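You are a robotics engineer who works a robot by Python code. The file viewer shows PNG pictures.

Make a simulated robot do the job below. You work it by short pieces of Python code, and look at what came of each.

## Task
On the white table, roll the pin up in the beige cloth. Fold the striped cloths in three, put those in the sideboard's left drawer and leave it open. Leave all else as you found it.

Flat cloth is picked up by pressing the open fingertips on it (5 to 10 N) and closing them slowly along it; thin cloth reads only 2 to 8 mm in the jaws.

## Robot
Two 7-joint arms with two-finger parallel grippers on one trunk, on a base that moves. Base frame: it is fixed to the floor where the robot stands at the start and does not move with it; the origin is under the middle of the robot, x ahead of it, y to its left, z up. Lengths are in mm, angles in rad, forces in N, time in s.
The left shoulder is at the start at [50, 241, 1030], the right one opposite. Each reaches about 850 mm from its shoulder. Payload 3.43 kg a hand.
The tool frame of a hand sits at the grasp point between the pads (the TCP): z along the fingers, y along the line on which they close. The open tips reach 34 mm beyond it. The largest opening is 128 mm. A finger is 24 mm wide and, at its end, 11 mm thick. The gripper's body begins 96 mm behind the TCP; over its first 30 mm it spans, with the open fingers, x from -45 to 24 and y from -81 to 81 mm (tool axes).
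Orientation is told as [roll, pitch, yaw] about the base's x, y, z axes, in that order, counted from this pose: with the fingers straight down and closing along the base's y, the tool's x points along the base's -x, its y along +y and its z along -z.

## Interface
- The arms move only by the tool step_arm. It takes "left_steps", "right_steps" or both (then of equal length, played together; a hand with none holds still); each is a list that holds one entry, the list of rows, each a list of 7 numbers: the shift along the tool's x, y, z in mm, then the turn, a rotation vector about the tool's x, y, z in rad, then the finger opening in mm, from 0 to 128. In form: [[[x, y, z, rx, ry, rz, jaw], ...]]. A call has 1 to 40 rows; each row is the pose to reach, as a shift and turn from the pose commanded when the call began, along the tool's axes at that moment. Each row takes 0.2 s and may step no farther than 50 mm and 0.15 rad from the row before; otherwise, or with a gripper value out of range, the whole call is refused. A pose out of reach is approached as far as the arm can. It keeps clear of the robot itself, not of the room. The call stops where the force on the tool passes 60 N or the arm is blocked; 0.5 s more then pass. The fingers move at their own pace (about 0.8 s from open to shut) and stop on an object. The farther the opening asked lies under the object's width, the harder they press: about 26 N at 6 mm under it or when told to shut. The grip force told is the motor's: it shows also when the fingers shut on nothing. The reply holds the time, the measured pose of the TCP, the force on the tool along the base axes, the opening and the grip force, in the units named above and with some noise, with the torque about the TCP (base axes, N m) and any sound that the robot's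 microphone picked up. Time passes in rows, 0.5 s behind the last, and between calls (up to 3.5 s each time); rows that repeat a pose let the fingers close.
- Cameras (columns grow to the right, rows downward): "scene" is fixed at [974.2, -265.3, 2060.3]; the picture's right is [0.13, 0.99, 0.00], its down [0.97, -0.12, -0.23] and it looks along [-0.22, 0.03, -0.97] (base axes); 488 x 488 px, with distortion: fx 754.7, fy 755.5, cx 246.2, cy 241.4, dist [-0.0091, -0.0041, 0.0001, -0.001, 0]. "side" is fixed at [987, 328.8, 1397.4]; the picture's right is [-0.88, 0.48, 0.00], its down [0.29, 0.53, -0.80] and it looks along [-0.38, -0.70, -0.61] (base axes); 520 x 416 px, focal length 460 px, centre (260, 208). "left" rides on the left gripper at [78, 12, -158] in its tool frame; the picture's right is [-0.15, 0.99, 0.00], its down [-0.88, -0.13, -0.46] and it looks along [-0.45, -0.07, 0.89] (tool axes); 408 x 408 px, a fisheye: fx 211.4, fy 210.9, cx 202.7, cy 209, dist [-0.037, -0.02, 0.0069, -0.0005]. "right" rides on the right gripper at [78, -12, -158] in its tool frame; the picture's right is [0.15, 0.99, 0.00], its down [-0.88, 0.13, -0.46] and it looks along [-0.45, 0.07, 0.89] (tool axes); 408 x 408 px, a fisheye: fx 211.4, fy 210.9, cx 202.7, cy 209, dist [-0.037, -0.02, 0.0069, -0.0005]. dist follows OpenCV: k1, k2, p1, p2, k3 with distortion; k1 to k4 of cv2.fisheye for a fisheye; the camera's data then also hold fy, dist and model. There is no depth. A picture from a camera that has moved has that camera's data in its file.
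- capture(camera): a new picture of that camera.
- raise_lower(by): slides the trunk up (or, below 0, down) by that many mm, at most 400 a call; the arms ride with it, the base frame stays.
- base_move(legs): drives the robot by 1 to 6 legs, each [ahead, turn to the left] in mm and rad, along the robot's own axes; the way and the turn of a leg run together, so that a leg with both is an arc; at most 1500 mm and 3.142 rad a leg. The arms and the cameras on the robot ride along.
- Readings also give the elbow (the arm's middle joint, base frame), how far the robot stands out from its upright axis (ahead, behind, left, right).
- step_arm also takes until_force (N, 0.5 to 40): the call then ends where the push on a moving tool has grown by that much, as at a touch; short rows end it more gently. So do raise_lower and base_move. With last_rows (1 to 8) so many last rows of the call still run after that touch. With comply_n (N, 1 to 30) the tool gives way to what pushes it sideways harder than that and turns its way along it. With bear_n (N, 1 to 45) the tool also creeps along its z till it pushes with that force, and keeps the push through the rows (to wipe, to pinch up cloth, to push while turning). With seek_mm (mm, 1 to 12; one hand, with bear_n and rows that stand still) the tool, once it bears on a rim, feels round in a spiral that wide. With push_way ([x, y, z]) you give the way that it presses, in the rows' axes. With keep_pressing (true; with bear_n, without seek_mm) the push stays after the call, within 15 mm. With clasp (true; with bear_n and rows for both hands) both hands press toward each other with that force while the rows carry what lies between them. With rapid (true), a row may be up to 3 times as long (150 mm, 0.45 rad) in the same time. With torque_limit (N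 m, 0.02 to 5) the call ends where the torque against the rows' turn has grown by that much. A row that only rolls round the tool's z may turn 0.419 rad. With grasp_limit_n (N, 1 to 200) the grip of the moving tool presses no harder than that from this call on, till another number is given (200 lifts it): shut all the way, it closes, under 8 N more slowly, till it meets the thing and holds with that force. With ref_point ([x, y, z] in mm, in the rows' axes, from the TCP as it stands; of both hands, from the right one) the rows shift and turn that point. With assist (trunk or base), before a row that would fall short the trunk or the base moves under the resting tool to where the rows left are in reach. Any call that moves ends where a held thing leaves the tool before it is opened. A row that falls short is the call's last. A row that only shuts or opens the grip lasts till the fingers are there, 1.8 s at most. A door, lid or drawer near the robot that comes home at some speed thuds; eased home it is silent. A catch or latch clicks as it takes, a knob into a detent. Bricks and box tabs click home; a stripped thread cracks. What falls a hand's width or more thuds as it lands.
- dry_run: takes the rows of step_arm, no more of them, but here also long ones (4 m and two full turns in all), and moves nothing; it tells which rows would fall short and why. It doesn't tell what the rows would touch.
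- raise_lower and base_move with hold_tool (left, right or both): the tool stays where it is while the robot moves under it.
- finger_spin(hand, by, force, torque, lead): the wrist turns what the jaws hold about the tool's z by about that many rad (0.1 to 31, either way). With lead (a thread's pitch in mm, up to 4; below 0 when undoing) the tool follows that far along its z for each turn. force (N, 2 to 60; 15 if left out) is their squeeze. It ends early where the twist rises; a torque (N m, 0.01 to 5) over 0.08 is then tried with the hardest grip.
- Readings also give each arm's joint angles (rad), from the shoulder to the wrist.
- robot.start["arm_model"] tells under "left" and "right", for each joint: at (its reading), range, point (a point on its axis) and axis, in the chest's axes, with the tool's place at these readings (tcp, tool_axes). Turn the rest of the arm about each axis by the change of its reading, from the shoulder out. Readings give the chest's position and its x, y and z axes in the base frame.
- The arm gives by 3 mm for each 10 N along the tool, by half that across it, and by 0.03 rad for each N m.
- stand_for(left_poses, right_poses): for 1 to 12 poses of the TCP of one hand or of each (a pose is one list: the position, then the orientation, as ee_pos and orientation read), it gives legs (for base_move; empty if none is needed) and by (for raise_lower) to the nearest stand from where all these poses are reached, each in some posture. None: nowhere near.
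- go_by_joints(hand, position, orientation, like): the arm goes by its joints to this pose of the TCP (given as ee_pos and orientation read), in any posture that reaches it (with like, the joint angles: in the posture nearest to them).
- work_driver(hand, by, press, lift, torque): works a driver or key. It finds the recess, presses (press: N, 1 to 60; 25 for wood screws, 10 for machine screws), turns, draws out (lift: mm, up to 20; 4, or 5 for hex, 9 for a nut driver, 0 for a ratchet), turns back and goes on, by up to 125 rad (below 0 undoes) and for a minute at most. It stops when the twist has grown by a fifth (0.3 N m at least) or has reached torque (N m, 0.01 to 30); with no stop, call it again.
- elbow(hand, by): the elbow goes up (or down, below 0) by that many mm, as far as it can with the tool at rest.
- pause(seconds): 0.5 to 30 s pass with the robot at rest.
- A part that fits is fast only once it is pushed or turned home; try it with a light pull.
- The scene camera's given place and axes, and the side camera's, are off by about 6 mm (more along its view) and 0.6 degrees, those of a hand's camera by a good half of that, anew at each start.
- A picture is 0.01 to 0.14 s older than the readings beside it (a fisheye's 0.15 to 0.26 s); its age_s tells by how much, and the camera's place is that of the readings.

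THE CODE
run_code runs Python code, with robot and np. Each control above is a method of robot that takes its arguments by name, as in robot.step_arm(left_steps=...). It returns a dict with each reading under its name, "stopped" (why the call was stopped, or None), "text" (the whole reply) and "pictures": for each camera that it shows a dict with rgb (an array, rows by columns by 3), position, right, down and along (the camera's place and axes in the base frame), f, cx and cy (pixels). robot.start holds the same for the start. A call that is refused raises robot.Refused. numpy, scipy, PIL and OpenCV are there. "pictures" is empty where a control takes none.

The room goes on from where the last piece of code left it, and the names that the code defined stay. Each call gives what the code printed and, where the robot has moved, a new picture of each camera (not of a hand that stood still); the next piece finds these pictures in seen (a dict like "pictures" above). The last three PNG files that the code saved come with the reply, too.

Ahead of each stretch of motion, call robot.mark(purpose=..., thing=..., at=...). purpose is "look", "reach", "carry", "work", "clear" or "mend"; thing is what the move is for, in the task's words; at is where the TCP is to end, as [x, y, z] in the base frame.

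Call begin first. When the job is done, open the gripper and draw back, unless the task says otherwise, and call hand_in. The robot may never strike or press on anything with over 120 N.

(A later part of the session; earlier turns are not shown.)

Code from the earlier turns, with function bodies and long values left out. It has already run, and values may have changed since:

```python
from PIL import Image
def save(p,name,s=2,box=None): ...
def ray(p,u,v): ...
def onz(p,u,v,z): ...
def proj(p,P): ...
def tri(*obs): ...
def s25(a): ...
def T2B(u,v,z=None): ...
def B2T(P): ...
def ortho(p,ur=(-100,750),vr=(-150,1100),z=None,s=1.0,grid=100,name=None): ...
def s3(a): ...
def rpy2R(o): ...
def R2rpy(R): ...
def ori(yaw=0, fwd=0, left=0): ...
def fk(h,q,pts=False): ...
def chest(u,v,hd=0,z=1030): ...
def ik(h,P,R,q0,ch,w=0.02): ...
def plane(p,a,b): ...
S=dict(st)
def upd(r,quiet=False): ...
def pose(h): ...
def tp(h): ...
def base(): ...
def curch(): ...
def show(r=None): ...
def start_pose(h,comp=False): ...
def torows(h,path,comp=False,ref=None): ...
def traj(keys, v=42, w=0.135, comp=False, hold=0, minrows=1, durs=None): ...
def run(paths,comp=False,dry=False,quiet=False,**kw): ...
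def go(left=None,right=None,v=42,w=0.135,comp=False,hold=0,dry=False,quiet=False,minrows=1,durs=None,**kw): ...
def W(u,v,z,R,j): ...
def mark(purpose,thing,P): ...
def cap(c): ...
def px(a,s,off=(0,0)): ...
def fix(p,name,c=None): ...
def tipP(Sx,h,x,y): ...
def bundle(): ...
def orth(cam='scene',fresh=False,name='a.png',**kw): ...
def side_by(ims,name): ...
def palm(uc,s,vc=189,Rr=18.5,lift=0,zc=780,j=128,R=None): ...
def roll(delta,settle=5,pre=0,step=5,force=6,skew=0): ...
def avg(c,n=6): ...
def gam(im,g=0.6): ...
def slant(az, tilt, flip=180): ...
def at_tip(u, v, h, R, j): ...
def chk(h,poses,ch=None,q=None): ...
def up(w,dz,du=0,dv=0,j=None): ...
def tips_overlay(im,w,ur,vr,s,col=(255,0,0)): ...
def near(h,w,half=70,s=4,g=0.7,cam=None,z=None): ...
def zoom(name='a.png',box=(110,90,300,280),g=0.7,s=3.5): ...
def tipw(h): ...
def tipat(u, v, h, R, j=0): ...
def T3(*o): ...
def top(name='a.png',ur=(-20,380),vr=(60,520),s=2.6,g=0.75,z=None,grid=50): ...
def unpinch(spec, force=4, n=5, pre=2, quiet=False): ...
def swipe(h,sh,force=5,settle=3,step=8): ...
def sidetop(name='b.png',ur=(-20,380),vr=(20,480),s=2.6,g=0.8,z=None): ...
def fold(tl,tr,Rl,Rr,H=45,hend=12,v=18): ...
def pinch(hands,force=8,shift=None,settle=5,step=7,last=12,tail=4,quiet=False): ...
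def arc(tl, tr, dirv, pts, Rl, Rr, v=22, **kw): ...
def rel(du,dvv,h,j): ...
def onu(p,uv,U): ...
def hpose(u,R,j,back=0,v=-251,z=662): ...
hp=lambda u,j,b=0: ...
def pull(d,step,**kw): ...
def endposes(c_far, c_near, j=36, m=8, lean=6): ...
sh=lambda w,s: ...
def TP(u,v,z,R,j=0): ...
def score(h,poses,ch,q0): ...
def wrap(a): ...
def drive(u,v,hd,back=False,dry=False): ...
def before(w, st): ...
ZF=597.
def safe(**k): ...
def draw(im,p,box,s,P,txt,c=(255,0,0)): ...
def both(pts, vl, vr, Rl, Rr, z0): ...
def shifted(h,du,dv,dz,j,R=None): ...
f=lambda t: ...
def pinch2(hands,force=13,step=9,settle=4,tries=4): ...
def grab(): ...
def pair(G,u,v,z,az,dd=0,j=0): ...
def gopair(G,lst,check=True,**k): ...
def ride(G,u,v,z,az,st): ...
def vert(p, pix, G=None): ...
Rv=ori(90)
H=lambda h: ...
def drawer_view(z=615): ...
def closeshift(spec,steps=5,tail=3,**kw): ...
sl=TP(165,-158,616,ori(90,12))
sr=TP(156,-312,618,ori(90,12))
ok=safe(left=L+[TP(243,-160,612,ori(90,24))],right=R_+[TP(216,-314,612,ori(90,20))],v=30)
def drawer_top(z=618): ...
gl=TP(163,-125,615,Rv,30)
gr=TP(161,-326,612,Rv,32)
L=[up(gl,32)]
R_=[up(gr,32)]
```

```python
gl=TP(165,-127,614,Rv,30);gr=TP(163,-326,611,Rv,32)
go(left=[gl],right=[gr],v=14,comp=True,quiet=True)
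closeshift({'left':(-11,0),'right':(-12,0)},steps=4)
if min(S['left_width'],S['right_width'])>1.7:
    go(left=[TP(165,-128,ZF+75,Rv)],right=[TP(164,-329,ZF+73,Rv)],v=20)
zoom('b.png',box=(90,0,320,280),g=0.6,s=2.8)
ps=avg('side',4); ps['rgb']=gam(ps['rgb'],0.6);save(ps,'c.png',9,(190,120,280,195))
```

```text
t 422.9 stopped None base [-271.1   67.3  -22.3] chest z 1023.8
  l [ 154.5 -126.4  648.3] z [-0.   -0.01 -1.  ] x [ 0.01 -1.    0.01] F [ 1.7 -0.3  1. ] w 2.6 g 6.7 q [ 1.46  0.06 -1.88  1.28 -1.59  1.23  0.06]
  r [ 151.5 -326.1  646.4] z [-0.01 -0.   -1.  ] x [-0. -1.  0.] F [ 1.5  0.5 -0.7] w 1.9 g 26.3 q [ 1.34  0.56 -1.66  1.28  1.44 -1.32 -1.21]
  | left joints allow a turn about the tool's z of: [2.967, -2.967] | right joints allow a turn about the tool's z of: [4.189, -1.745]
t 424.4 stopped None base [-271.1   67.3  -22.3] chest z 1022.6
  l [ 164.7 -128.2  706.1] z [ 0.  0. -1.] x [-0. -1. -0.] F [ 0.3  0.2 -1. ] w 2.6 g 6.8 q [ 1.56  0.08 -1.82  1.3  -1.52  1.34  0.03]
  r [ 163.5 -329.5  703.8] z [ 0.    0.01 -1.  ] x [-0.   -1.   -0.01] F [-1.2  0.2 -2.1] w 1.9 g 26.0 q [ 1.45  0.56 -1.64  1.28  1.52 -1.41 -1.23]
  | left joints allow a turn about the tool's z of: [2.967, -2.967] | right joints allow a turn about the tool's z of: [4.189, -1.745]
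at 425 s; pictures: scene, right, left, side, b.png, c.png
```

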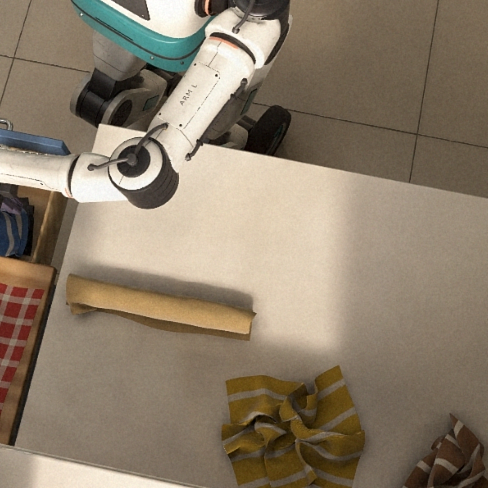

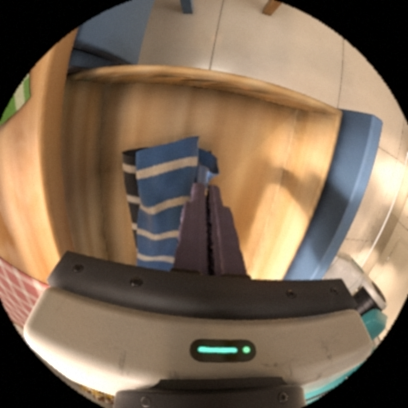

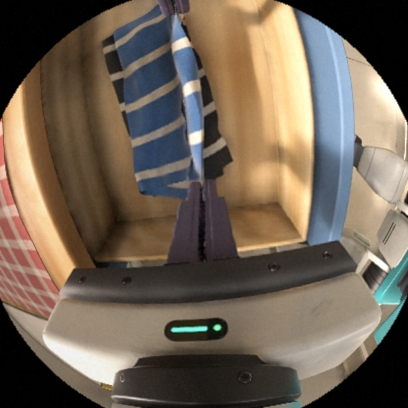

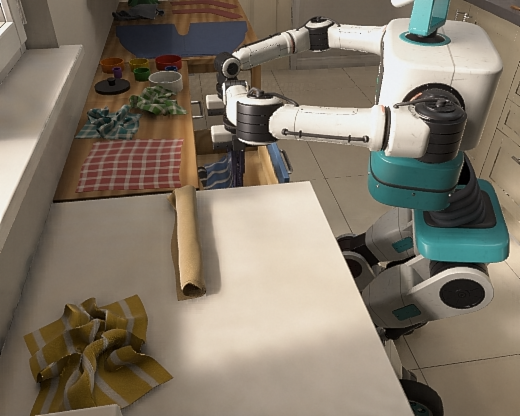

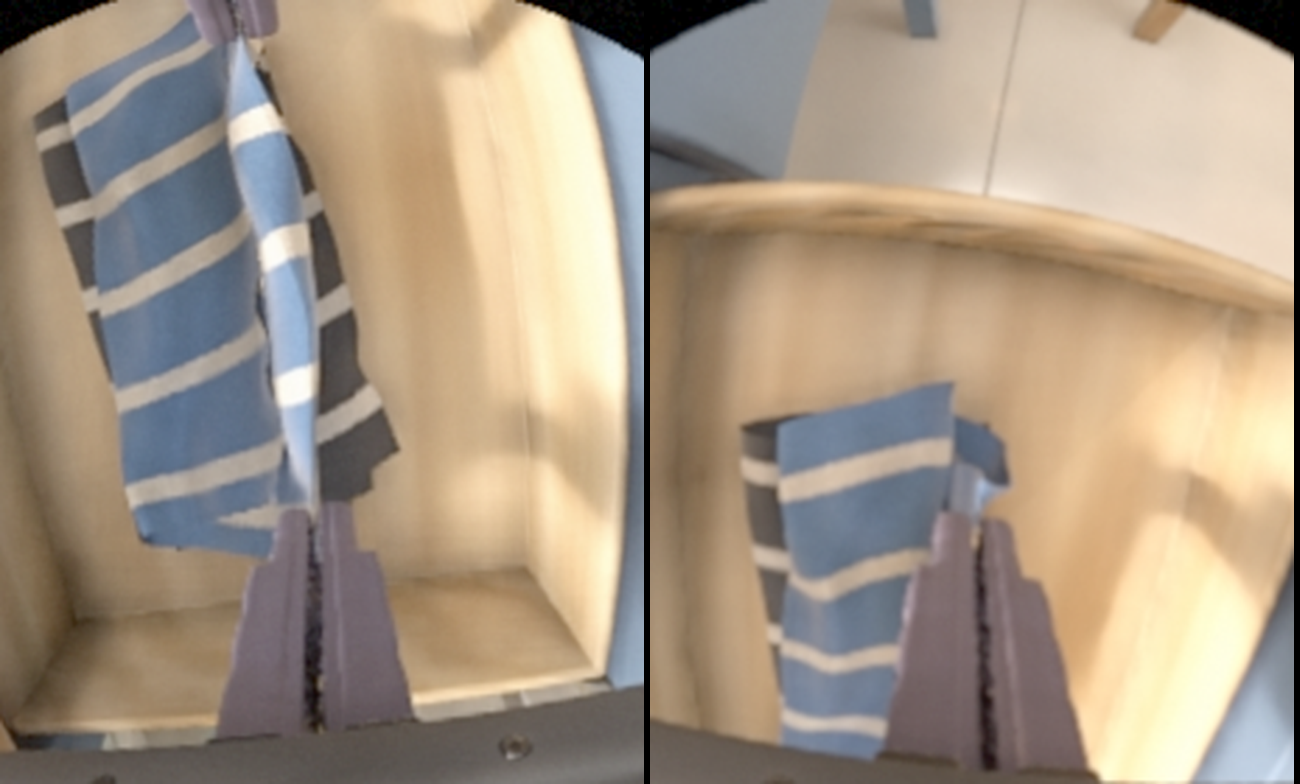

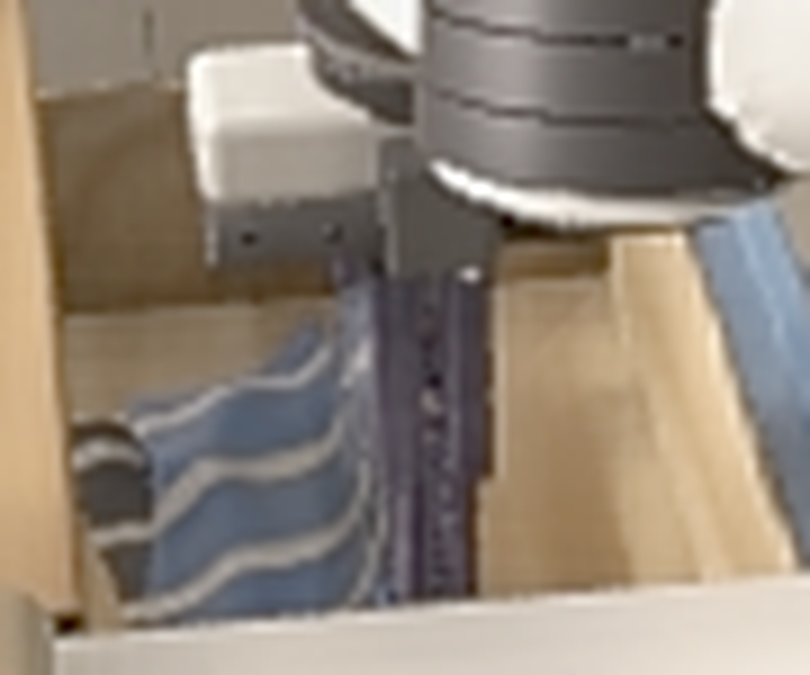

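```python
L=[TP(190,-128,ZF+160,Rv),TP(225,-128,ZF+262,Rv)];R_=[TP(190,-330,ZF+160,Rv),TP(225,-331,ZF+262,Rv)]
if safe(left=L,right=R_,v=24):
    go(left=L,right=R_,v=24)
    zoom('b.png',box=(90,0,320,280),g=0.6,s=2.8)
    ps=avg('side',4);pc=avg('scene',4);pc['rgb']=gam(pc['rgb'],0.6)
    bs=(185,95,265,195);A=np.array(Image.fromarray(gam(ps['rgb'],0.7)).crop(bs).resize((720,900),Image.LANCZOS))
    for z in range(620,861,20): draw(A,ps,bs,9,T2B(170,-110,z),str(z));draw(A,ps,bs,9,T2B(270,-355,z),str(z),(0,255,0))
    side_by([A,np.array(Image.fromarray(pc['rgb']).crop((0,170,60,270)).resize((540,900),Image.LANCZOS))],'c.png')
```

```text
t 426.9 stopped None base [-271.1   67.4  -22.3] chest z 1020.6
  l [ 224.9 -128.3  893.3] z [-0. -0. -1.] x [-0. -1.  0.] F [-0.1 -0.1 -2.5] w 2.6 g 6.1 q [ 1.83  0.06 -1.65  1.03 -1.31  1.65 -0.22]
  r [ 224.6 -329.8  893. ] z [ 0.   -0.01 -1.  ] x [ 0.   -1.    0.01] F [-1.3  1.4 -2.1] w 1.9 g 25.6 q [ 1.75  0.31 -1.54  0.84  1.63 -1.74 -1.43]
  | left joints allow a turn about the tool's z of: [2.793, -3.316] | right joints allow a turn about the tool's z of: [4.363, -1.571]
at 429 s; pictures: scene, right, left, side, b.png, c.png
```

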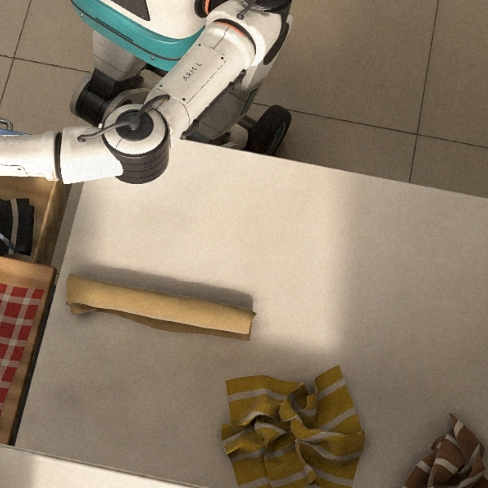

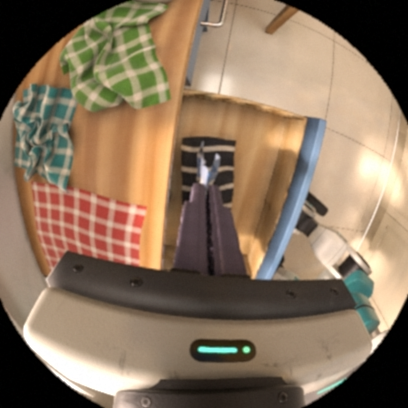

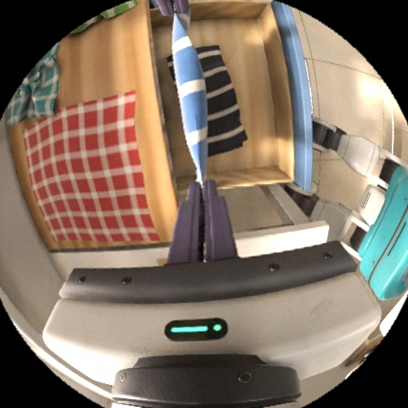

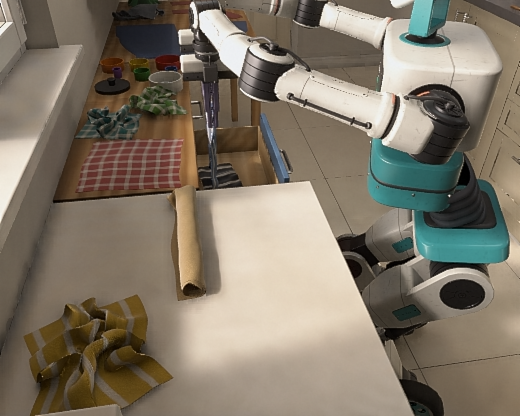

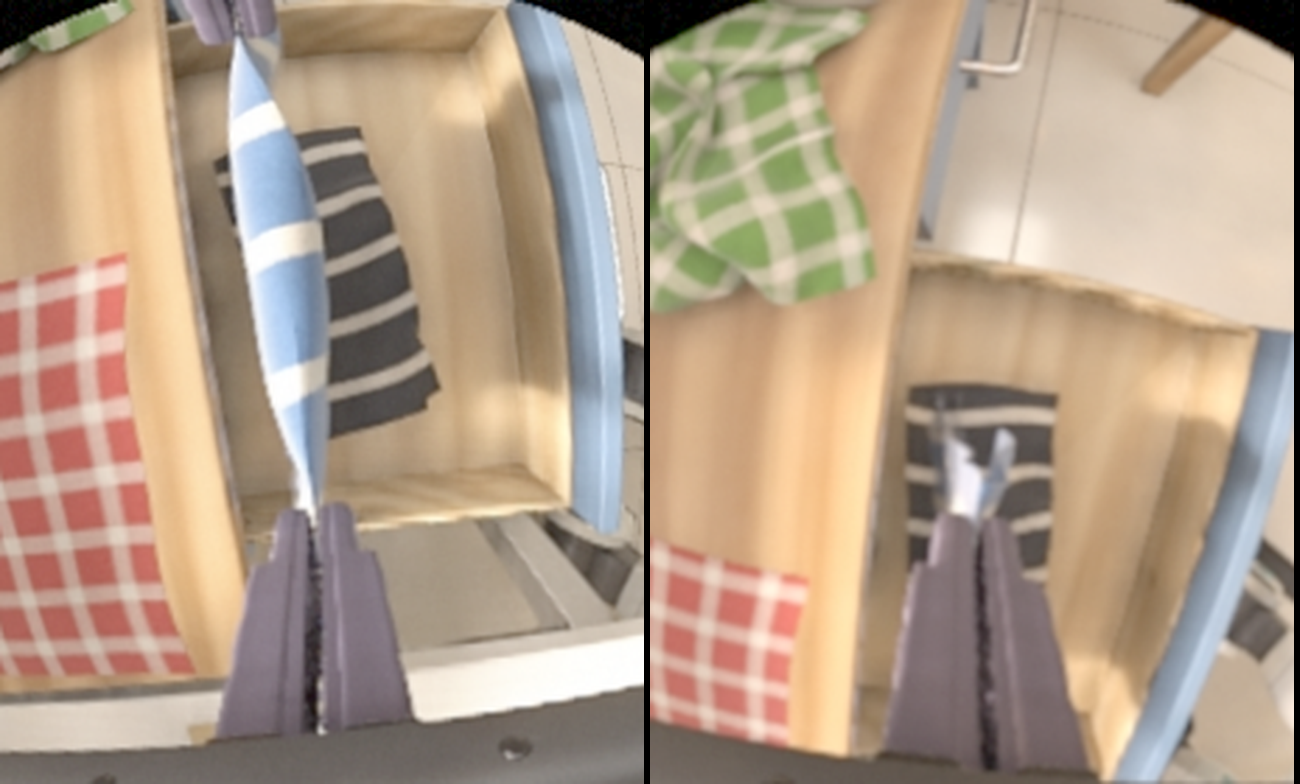

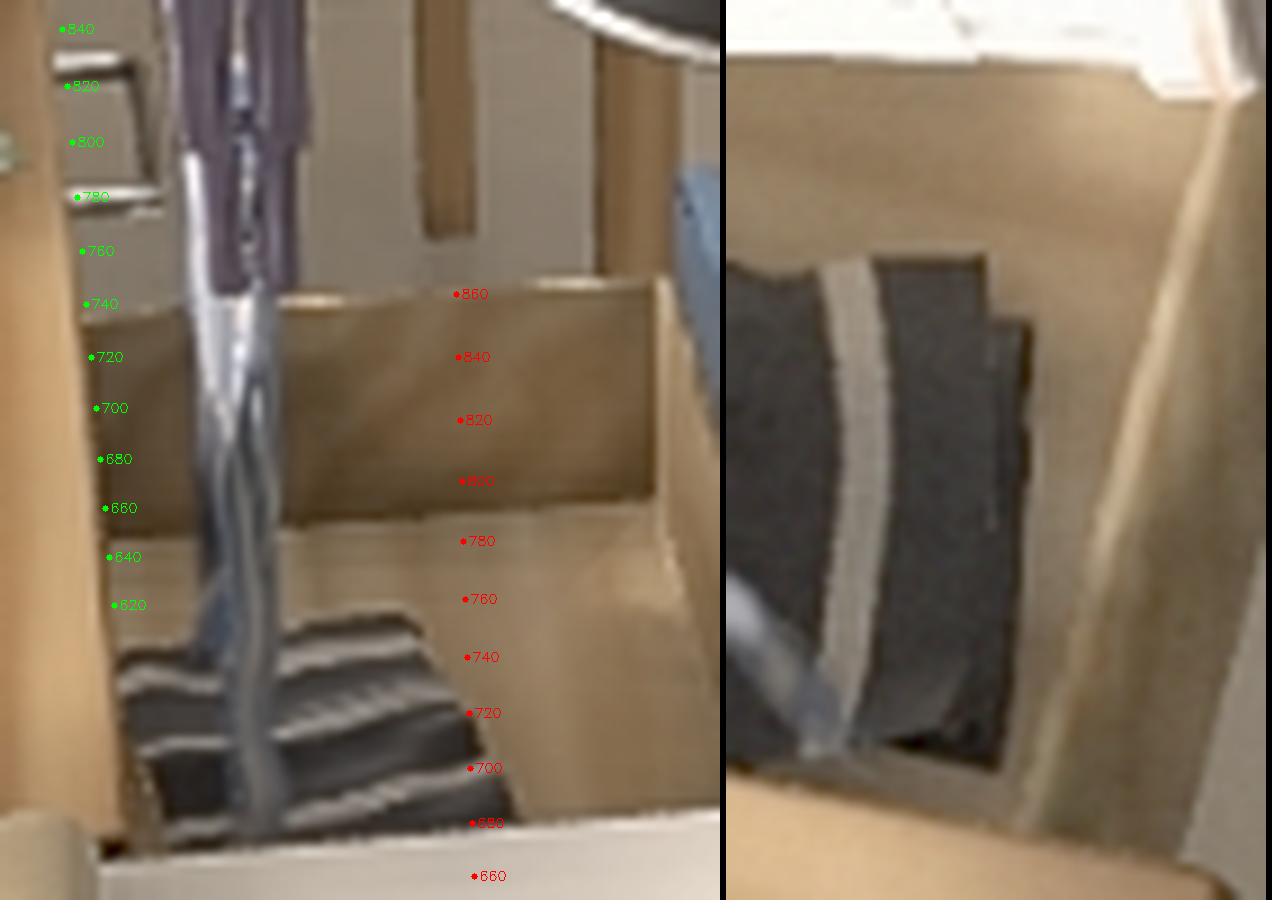

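```python
ps=avg('side',3);pc=avg('scene',3);pr=avg('right',3)
c=px((830-726,752),9,(0,170))
for z in (610,625,640,655,670): print(z,B2T(onz(pc,*c,z)).round())
bs=(195,150,235,190);br=(175,130,235,190);bc=(0,225,40,265)
side_by([np.array(Image.fromarray(gam(q['rgb'],0.6)).crop(b).resize((480,480),Image.LANCZOS)) for q,b in((ps,bs),(pr,br),(pc,bc))],'a.png')
print(T3((ps,*px((205,660),9,(185,95))),(pr,*px((940-650,398),2.8,(90,0)))))
```

```text
610 [ 243. -134.  610.]
625 [ 246. -129.  625.]
640 [ 248. -123.  640.]
655 [ 250. -118.  655.]
670 [ 253. -113.  670.]
(array([ 244., -339.,  604.]), [4.1, 4.1])
at 430 s; pictures: a.png
```

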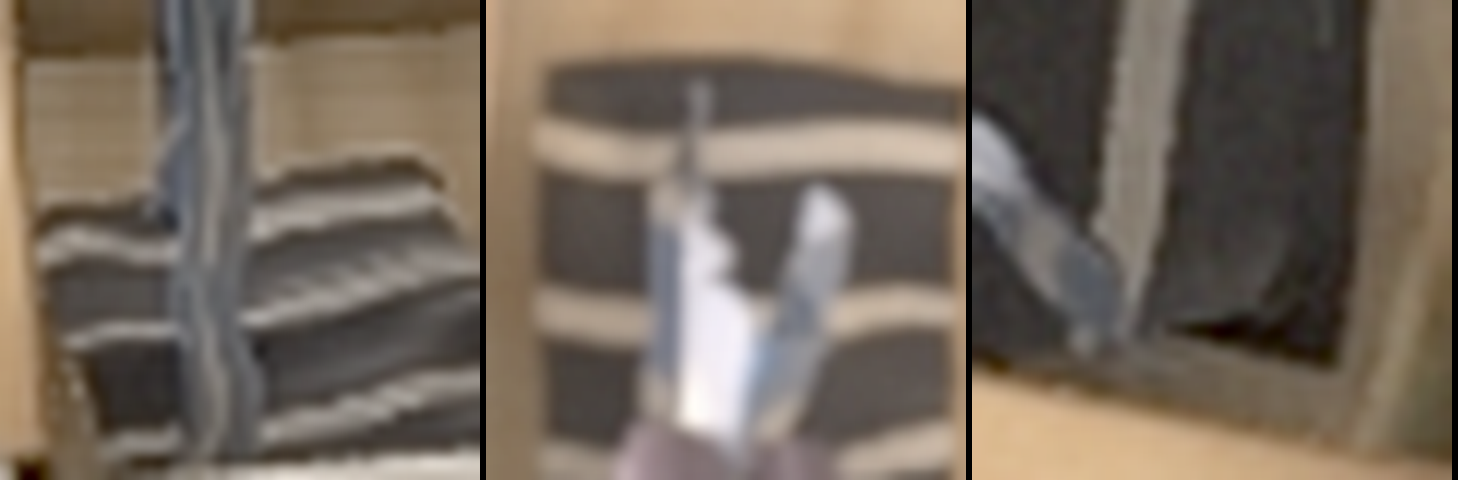

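```python
z0=609
pts=[(205,228),(174,188),(146,148),(124,112)]
L=[TP(u,-126,z0+h-3,Rv) for u,h in pts];R_=[TP(u,-329,z0+h+3,Rv) for u,h in pts]
if safe(left=L,right=R_,v=18):
    go(left=L,right=R_,v=18)
    drawer_view(z=610)
```

```text
t 433.0 stopped None base [-271.1   67.3  -22.3] chest z 1020.5
  l [ 123.5 -125.6  751.2] z [ 0.  0. -1.] x [-0. -1. -0.] F [ 1.4 -0.3  0.7] w 2.6 g 7.0 q [ 1.65  0.09 -1.78  1.47 -1.47  1.39  0.18]
  r [ 124.  -329.   758.2] z [-0.01  0.   -1.  ] x [-0. -1. -0.] F [-0.3  0.6  0. ] w 1.9 g 26.1 q [ 1.53  0.7  -1.6   1.51  1.55 -1.52 -1.14]
  | left joints allow a turn about the tool's z of: [3.142, -2.793] | right joints allow a turn about the tool's z of: [4.014, -1.745]
at 433 s; pictures: scene, right, left, side, a.png, b.png
```

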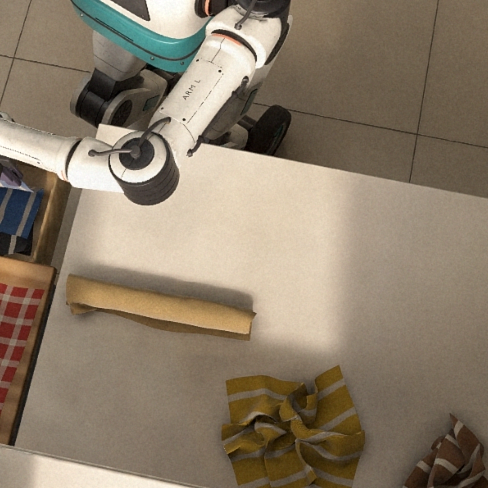

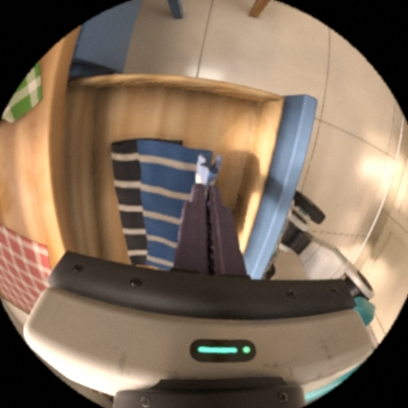

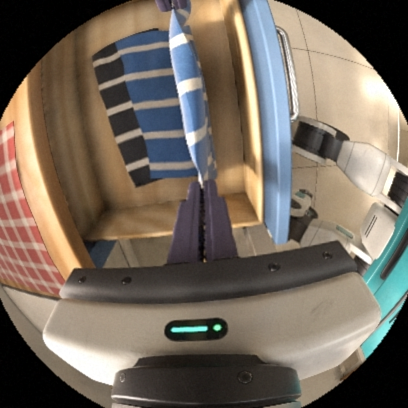

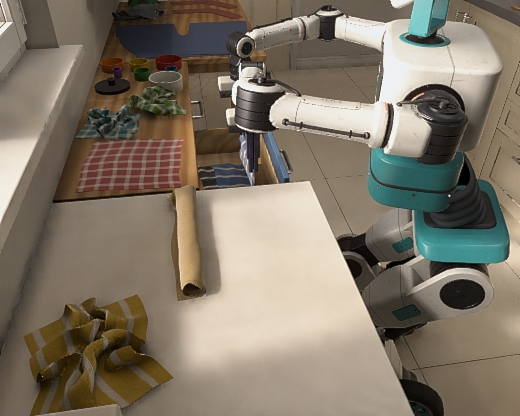

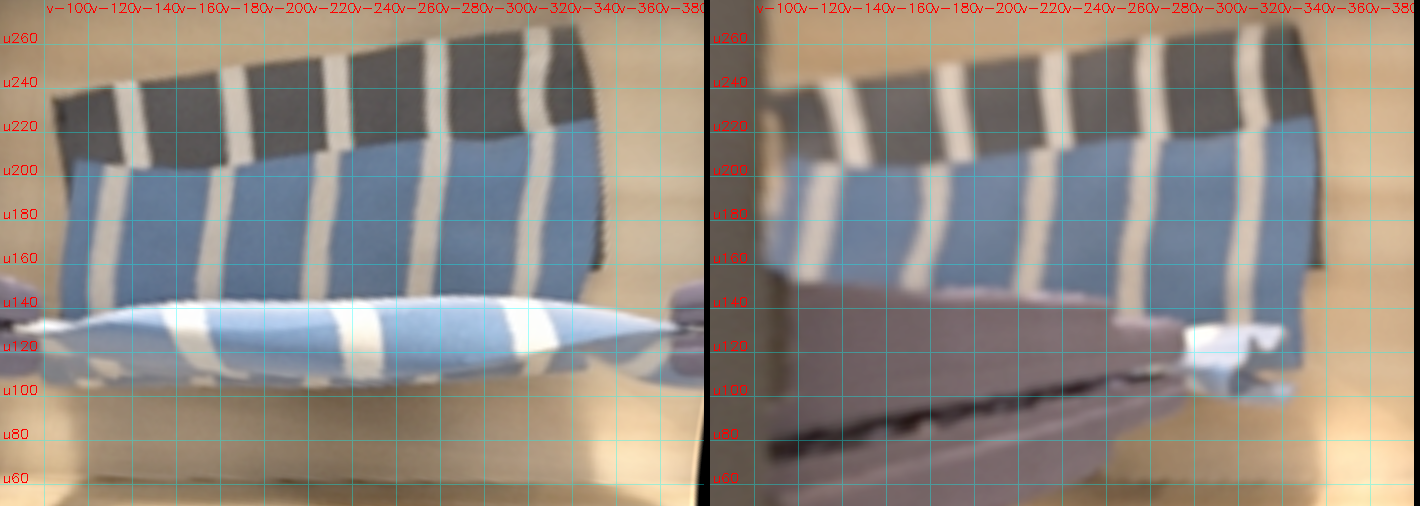

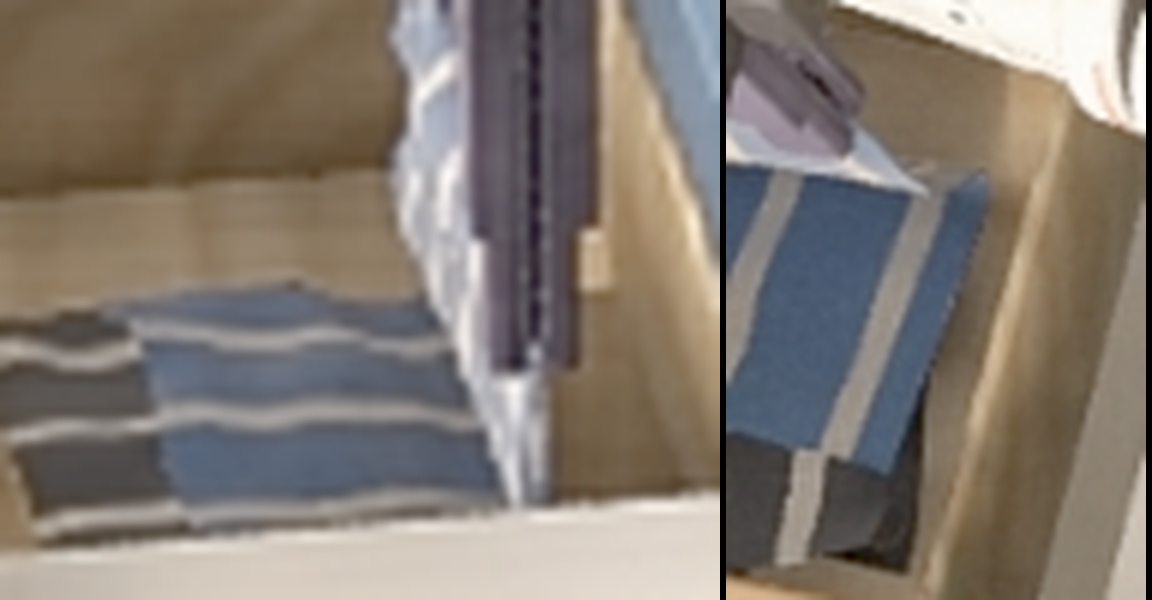

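```python
pL=[(134,98,0),(160,82,1),(178,63,2),(190,43,3),(197,23,4),(199,11,4)];pR=[(137,104,1),(167,88,3),(189,68,6),(204,46,9),(213,24,11),(216,12,11)]
L=[TP(u,-126-i*1.3,z0+h,ori(90,f)) for i,(u,h,f) in enumerate(pL)];R_=[TP(u,-329-i*1.0,z0+h,ori(90,f)) for i,(u,h,f) in enumerate(pR)]
if safe(left=L,right=R_,v=18):
    go(left=L,right=R_,v=18)
    L=[shifted('left',3,0,0,16),shifted('left',9,0,4,30),shifted('left',6,0,45,40),W(180,-145,800,Rv,40)]
    R_=[shifted('right',3,0,0,16),shifted('right',9,0,4,30),shifted('right',2,0,45,40),W(180,-325,800,Rv,40)]
    mark('clear','blue striped cloth',R_[-1][0])
    go(left=L,right=R_,v=28,durs=[2,2,2,0])
    drawer_top(z=614)
```

```text
t 435.6 stopped None base [-271.1   67.3  -22.4] chest z 1021.9
  l [ 197.4 -132.4  654. ] z [ 0.07  0.   -1.  ] x [ 0. -1.  0.] F [0.  0.  1.3] w 2.6 g 6.2 q [ 1.48  0.03 -1.9   1.16 -1.59  1.23 -0.02]
  r [ 209.3 -333.5  654.6] z [ 0.2   0.   -0.98] x [ 0. -1.  0.] F [-1.   0.6  1.4] w 1.9 g 26.0 q [ 1.34  0.54 -1.62  1.21  1.38 -1.15 -1.24]
  | left joints allow a turn about the tool's z of: [2.967, -2.967] | right joints allow a turn about the tool's z of: [4.363, -1.745]
t 438.2 stopped None base [-271.1   67.4  -22.3] chest z 1023.8
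  l [ 178.8 -144.9  800.6] z [ 0. -0. -1.] x [-0.01 -1.    0.  ] F [1.7 0.4 0. ] w 38.5 g 0.0 q [ 1.7   0.05 -1.73  1.22 -1.4   1.47 -0.04]
  r [ 180.7 -324.9  800.7] z [-0.   -0.01 -1.  ] x [ 0. -1.  0.] F [ 0.7  0.4 -1.1] w 38.5 g 0.0 q [ 1.58  0.52 -1.55  1.23  1.57 -1.61 -1.25]
  | left joints allow a turn about the tool's z of: [2.967, -3.142] | right joints allow a turn about the tool's z of: [4.189, -1.745]
at 438 s; pictures: scene, right, left, side, a.png, b.png, c.png
```

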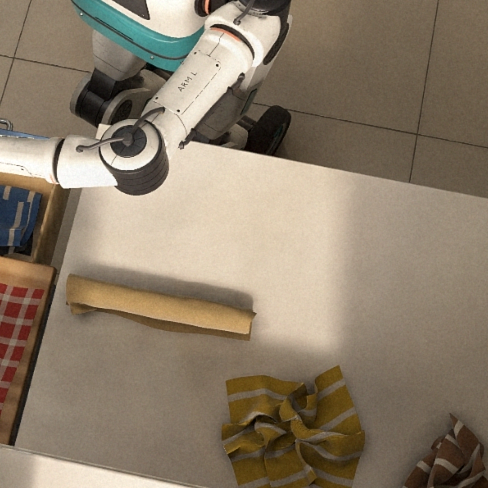

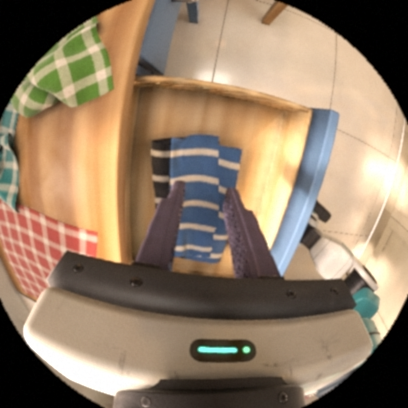

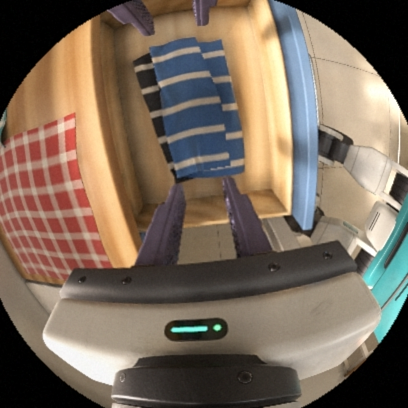

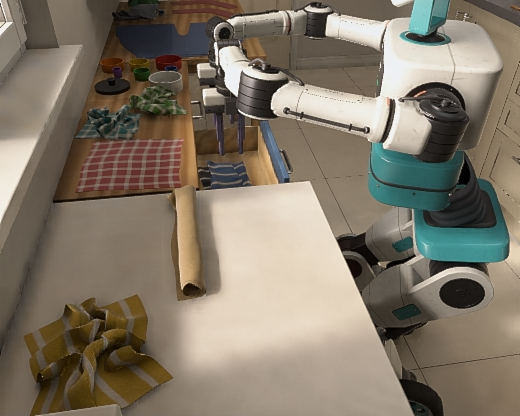

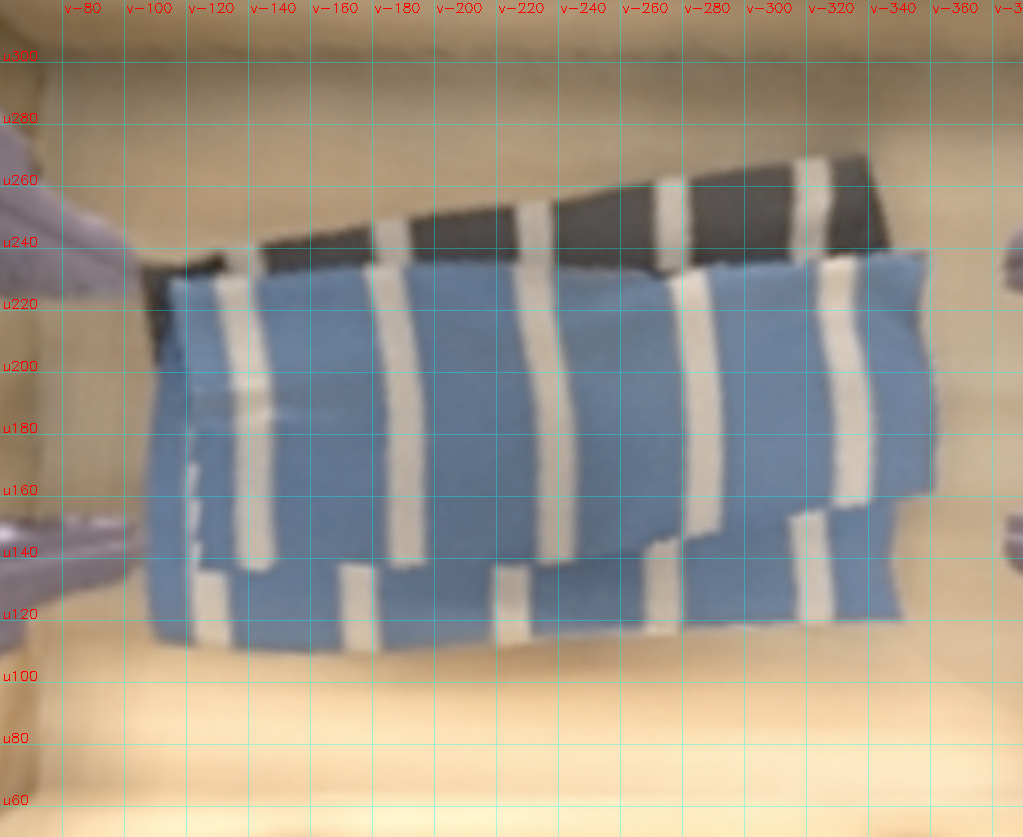

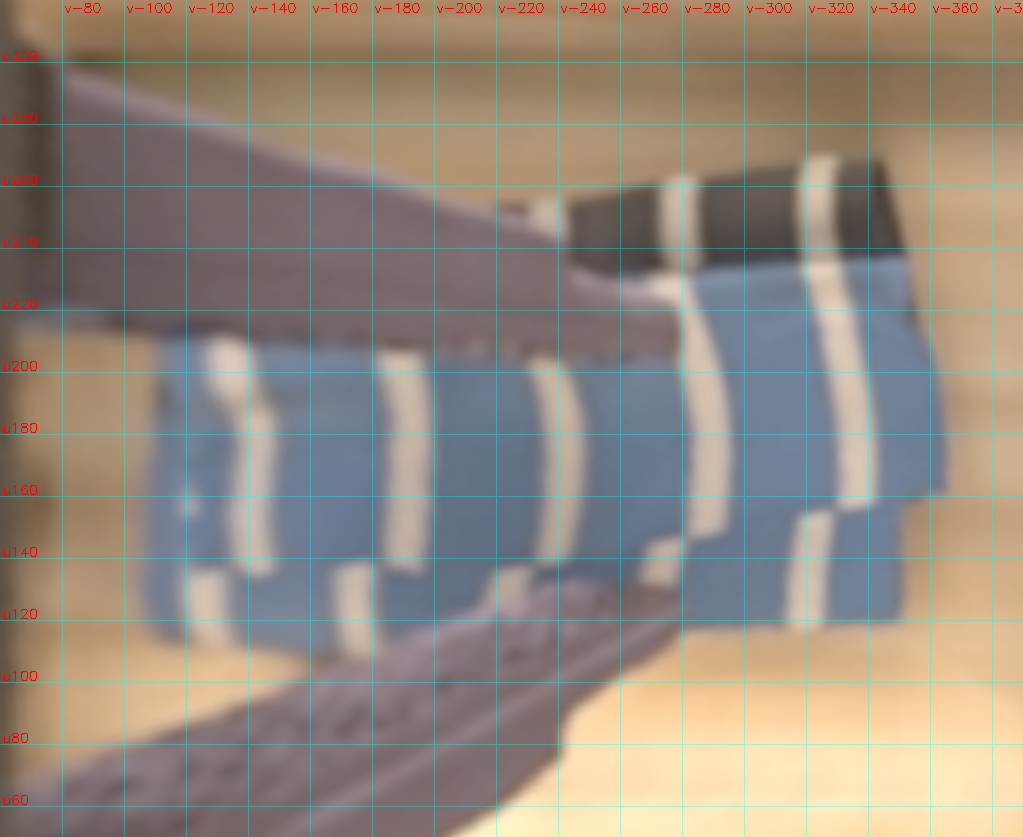

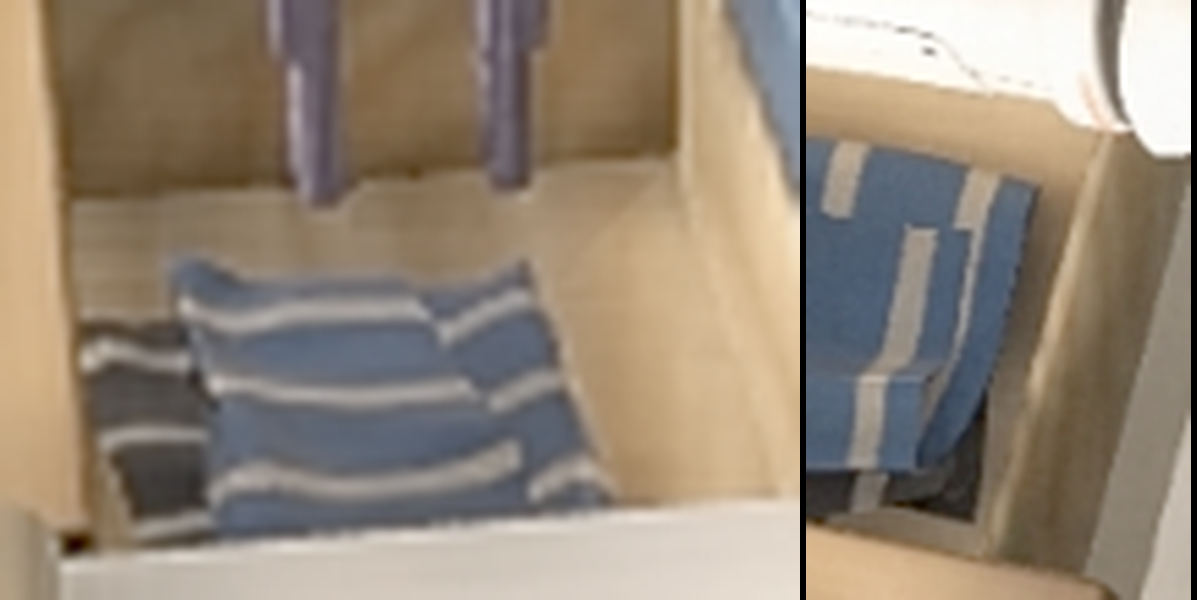

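```python
YS=(-192,490,4)
def drive2(u,v,hd,back=True,last=70):
    a=np.radians(hd);legs=drive(u-last*np.cos(a),v-last*np.sin(a),hd,back=back,dry=True)+[[last,0]]
    return upd(robot.base_move(legs=legs))
wl=before(W(315,505,905,ori(122),40),YS); wr=before(W(350,335,905,ori(108),40),YS)
print(B2T(wl[0]),B2T(wr[0]))
mark('reach','yellow striped cloth',T2B(350,335,905))
if safe(left=[wl],right=[wr]):
    go(left=[wl],right=[wr],quiet=True)
    drive(-262,485,4,back=True)
```

```text
[ 189.99 -143.89  905.  ] [ 146.   -311.79  905.  ]
t 449.2 stopped None base [-272.   488.     4.1] chest z 1022.7
  l [242.6 501.9 905. ] z [-0.  0. -1.] x [ 0.53 -0.85 -0.  ] F [-0.1  1.2  0. ] w 38.5 g 0.0 q [ 1.86  0.02 -1.63  1.07 -1.29  1.66 -0.02]
  r [277.  331.6 904.7] z [-0.  0. -1.] x [ 0.31 -0.95 -0.  ] F [-0.5 -0.1 -0.5] w 38.5 g 0.0 q [ 1.75  0.58 -1.48  1.36  1.69 -1.79 -1.01]
at 449 s; pictures: scene, right, left, side
```

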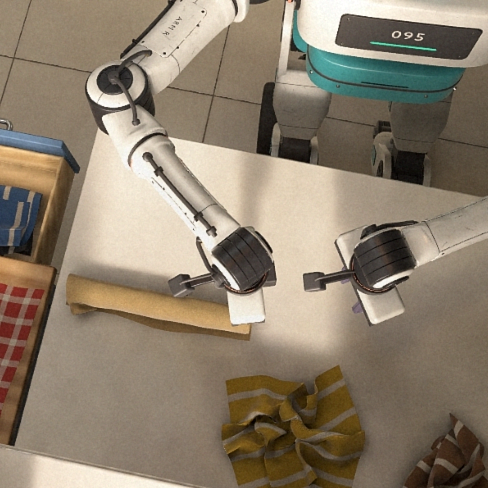

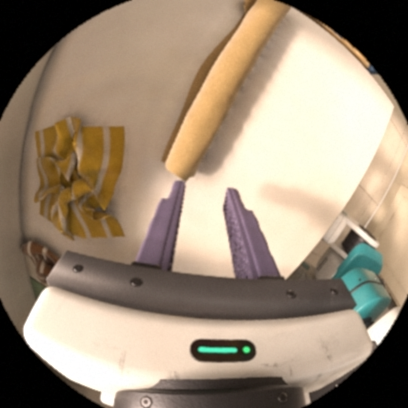

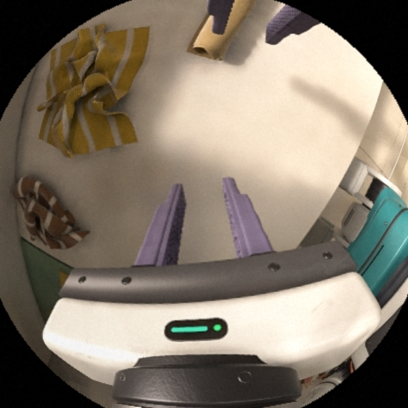

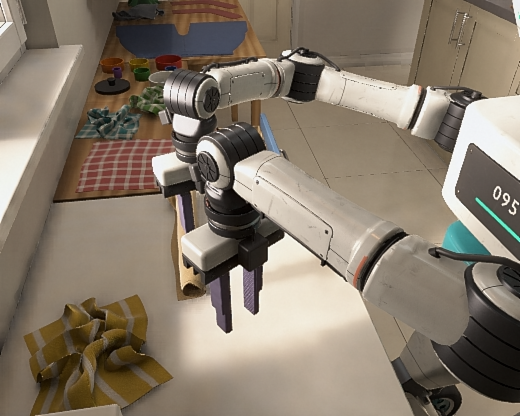

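```python
im=top('a.png',ur=(320,600),vr=(290,620),s=3,grid=20)
upd(robot.base_move(legs=[[80,0]]))
gl=W(386,514,797,ori(124),42);gr=W(436,358,797,ori(107),42)
im=tips_overlay(im,gl,(320,600),(290,620),3);im=tips_overlay(im,gr,(320,600),(290,620),3);Image.fromarray(im).save('a.png')
chk('left',[gl]);chk('right',[gr]);print(safe(left=[up(gl,40),gl],right=[up(gr,40),gr]))
```

```text
t 450.5 stopped None base [-188.5  493.2    4. ] chest z 1022.6
  l [321.5 507.4 904.8] z [-0.  0. -1.] x [ 0.53 -0.85 -0.  ] F [ 0.5  0.4 -0.2] w 38.5 g 0.1 q [ 1.86  0.02 -1.63  1.07 -1.29  1.66 -0.02]
  r [355.8 337.3 904.5] z [-0.  0. -1.] x [ 0.31 -0.95 -0.  ] F [-1.1 -0.9  0.3] w 38.5 g 0.1 q [ 1.75  0.58 -1.48  1.36  1.69 -1.79 -1.01]
l [386. 514. 797.] [ 1.65 -0.13 -1.73  0.69 -1.39  1.52 -0.23] err 0 0.0 elbow [ 152.  702. 1044.]
r [436. 358. 797.] [ 1.59  0.34 -1.57  0.9   1.58 -1.59 -1.24] err 0 0.0 elbow [ 182.  197. 1027.]
True
at 451 s; pictures: scene, right, left, side, a.png
```

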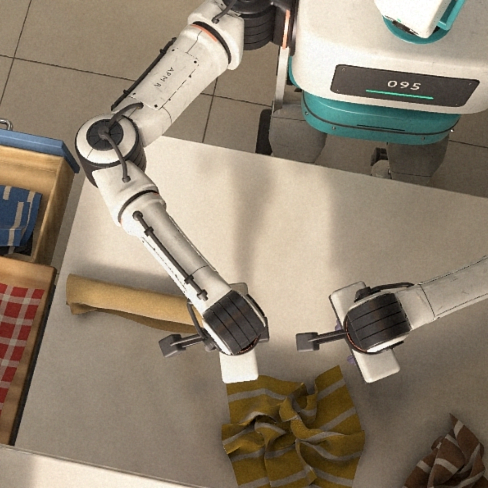

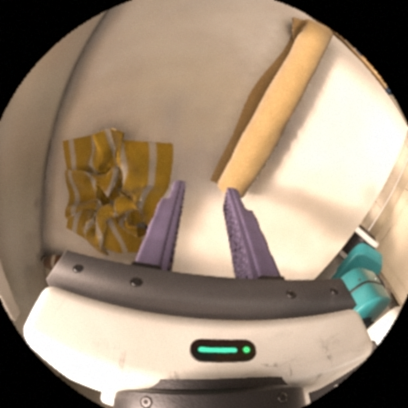

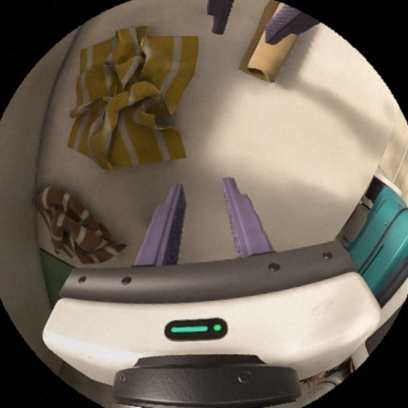

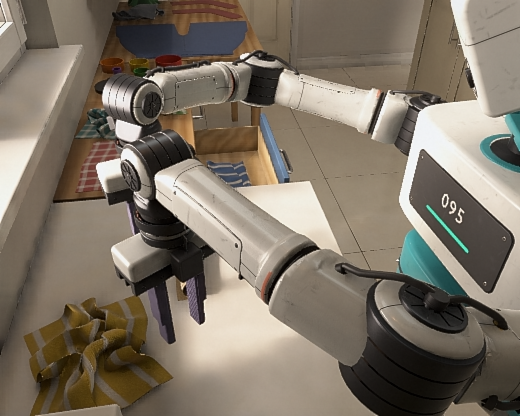

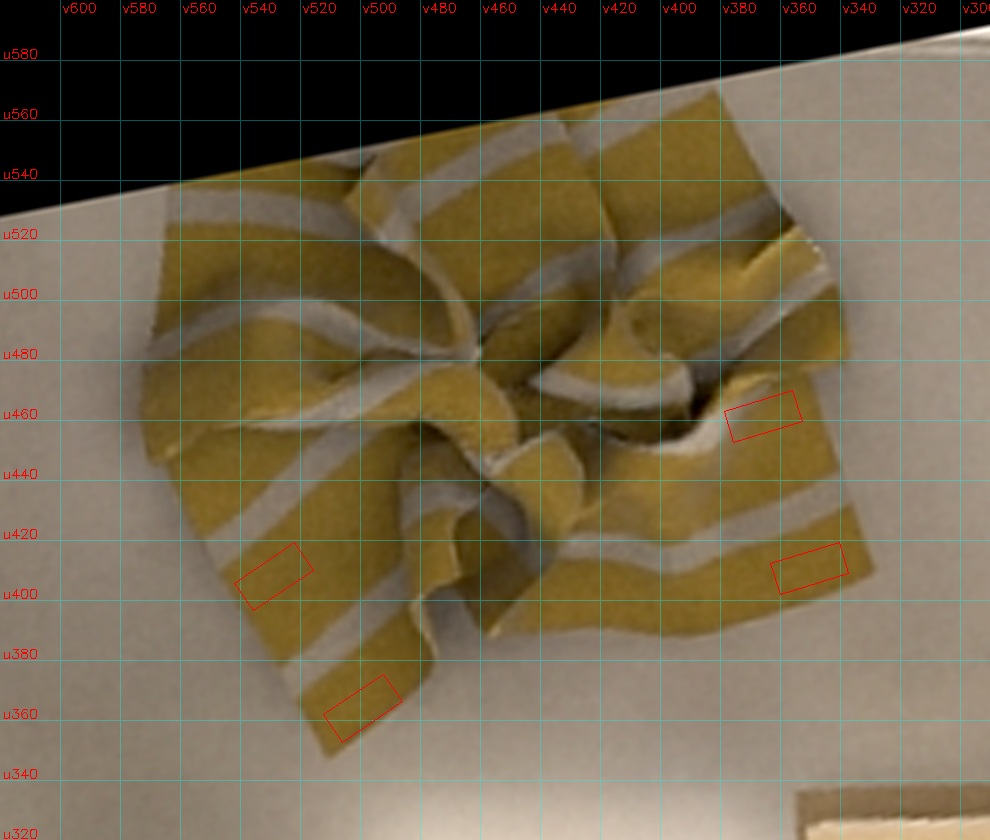

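```python
gl=W(386,514,798,ori(124),42);gr=W(436,355,798,ori(107),42)
mark('reach','yellow striped cloth',gr[0])
go(left=[up(gl,42,-8),gl],right=[up(gr,42,-10),gr],v=28,comp=True,quiet=True)
r=pinch2(['left','right'],force=10,step=8,settle=5)
zoom('b.png',g=0.6)
```

```text
t 461.1 stopped None base [-188.1  493.2    4. ] chest z 1022.7
  l [385.7 513.5 795.8] z [ 0.   -0.01 -1.  ] x [ 0.56 -0.83  0.  ] F [ 0.  -0.1 10.2] w 3.3 g 5.7 q [ 1.64 -0.13 -1.72  0.69 -1.4   1.52 -0.23]
  r [435.5 355.3 795.8] z [ 0.01  0.   -1.  ] x [ 0.29 -0.96  0.  ] F [-0.2  1.2  9.4] w 3.0 g 11.1 q [ 1.56  0.35 -1.52  0.91  1.53 -1.6  -1.23]
at 461 s; pictures: scene, right, left, side, b.png
```

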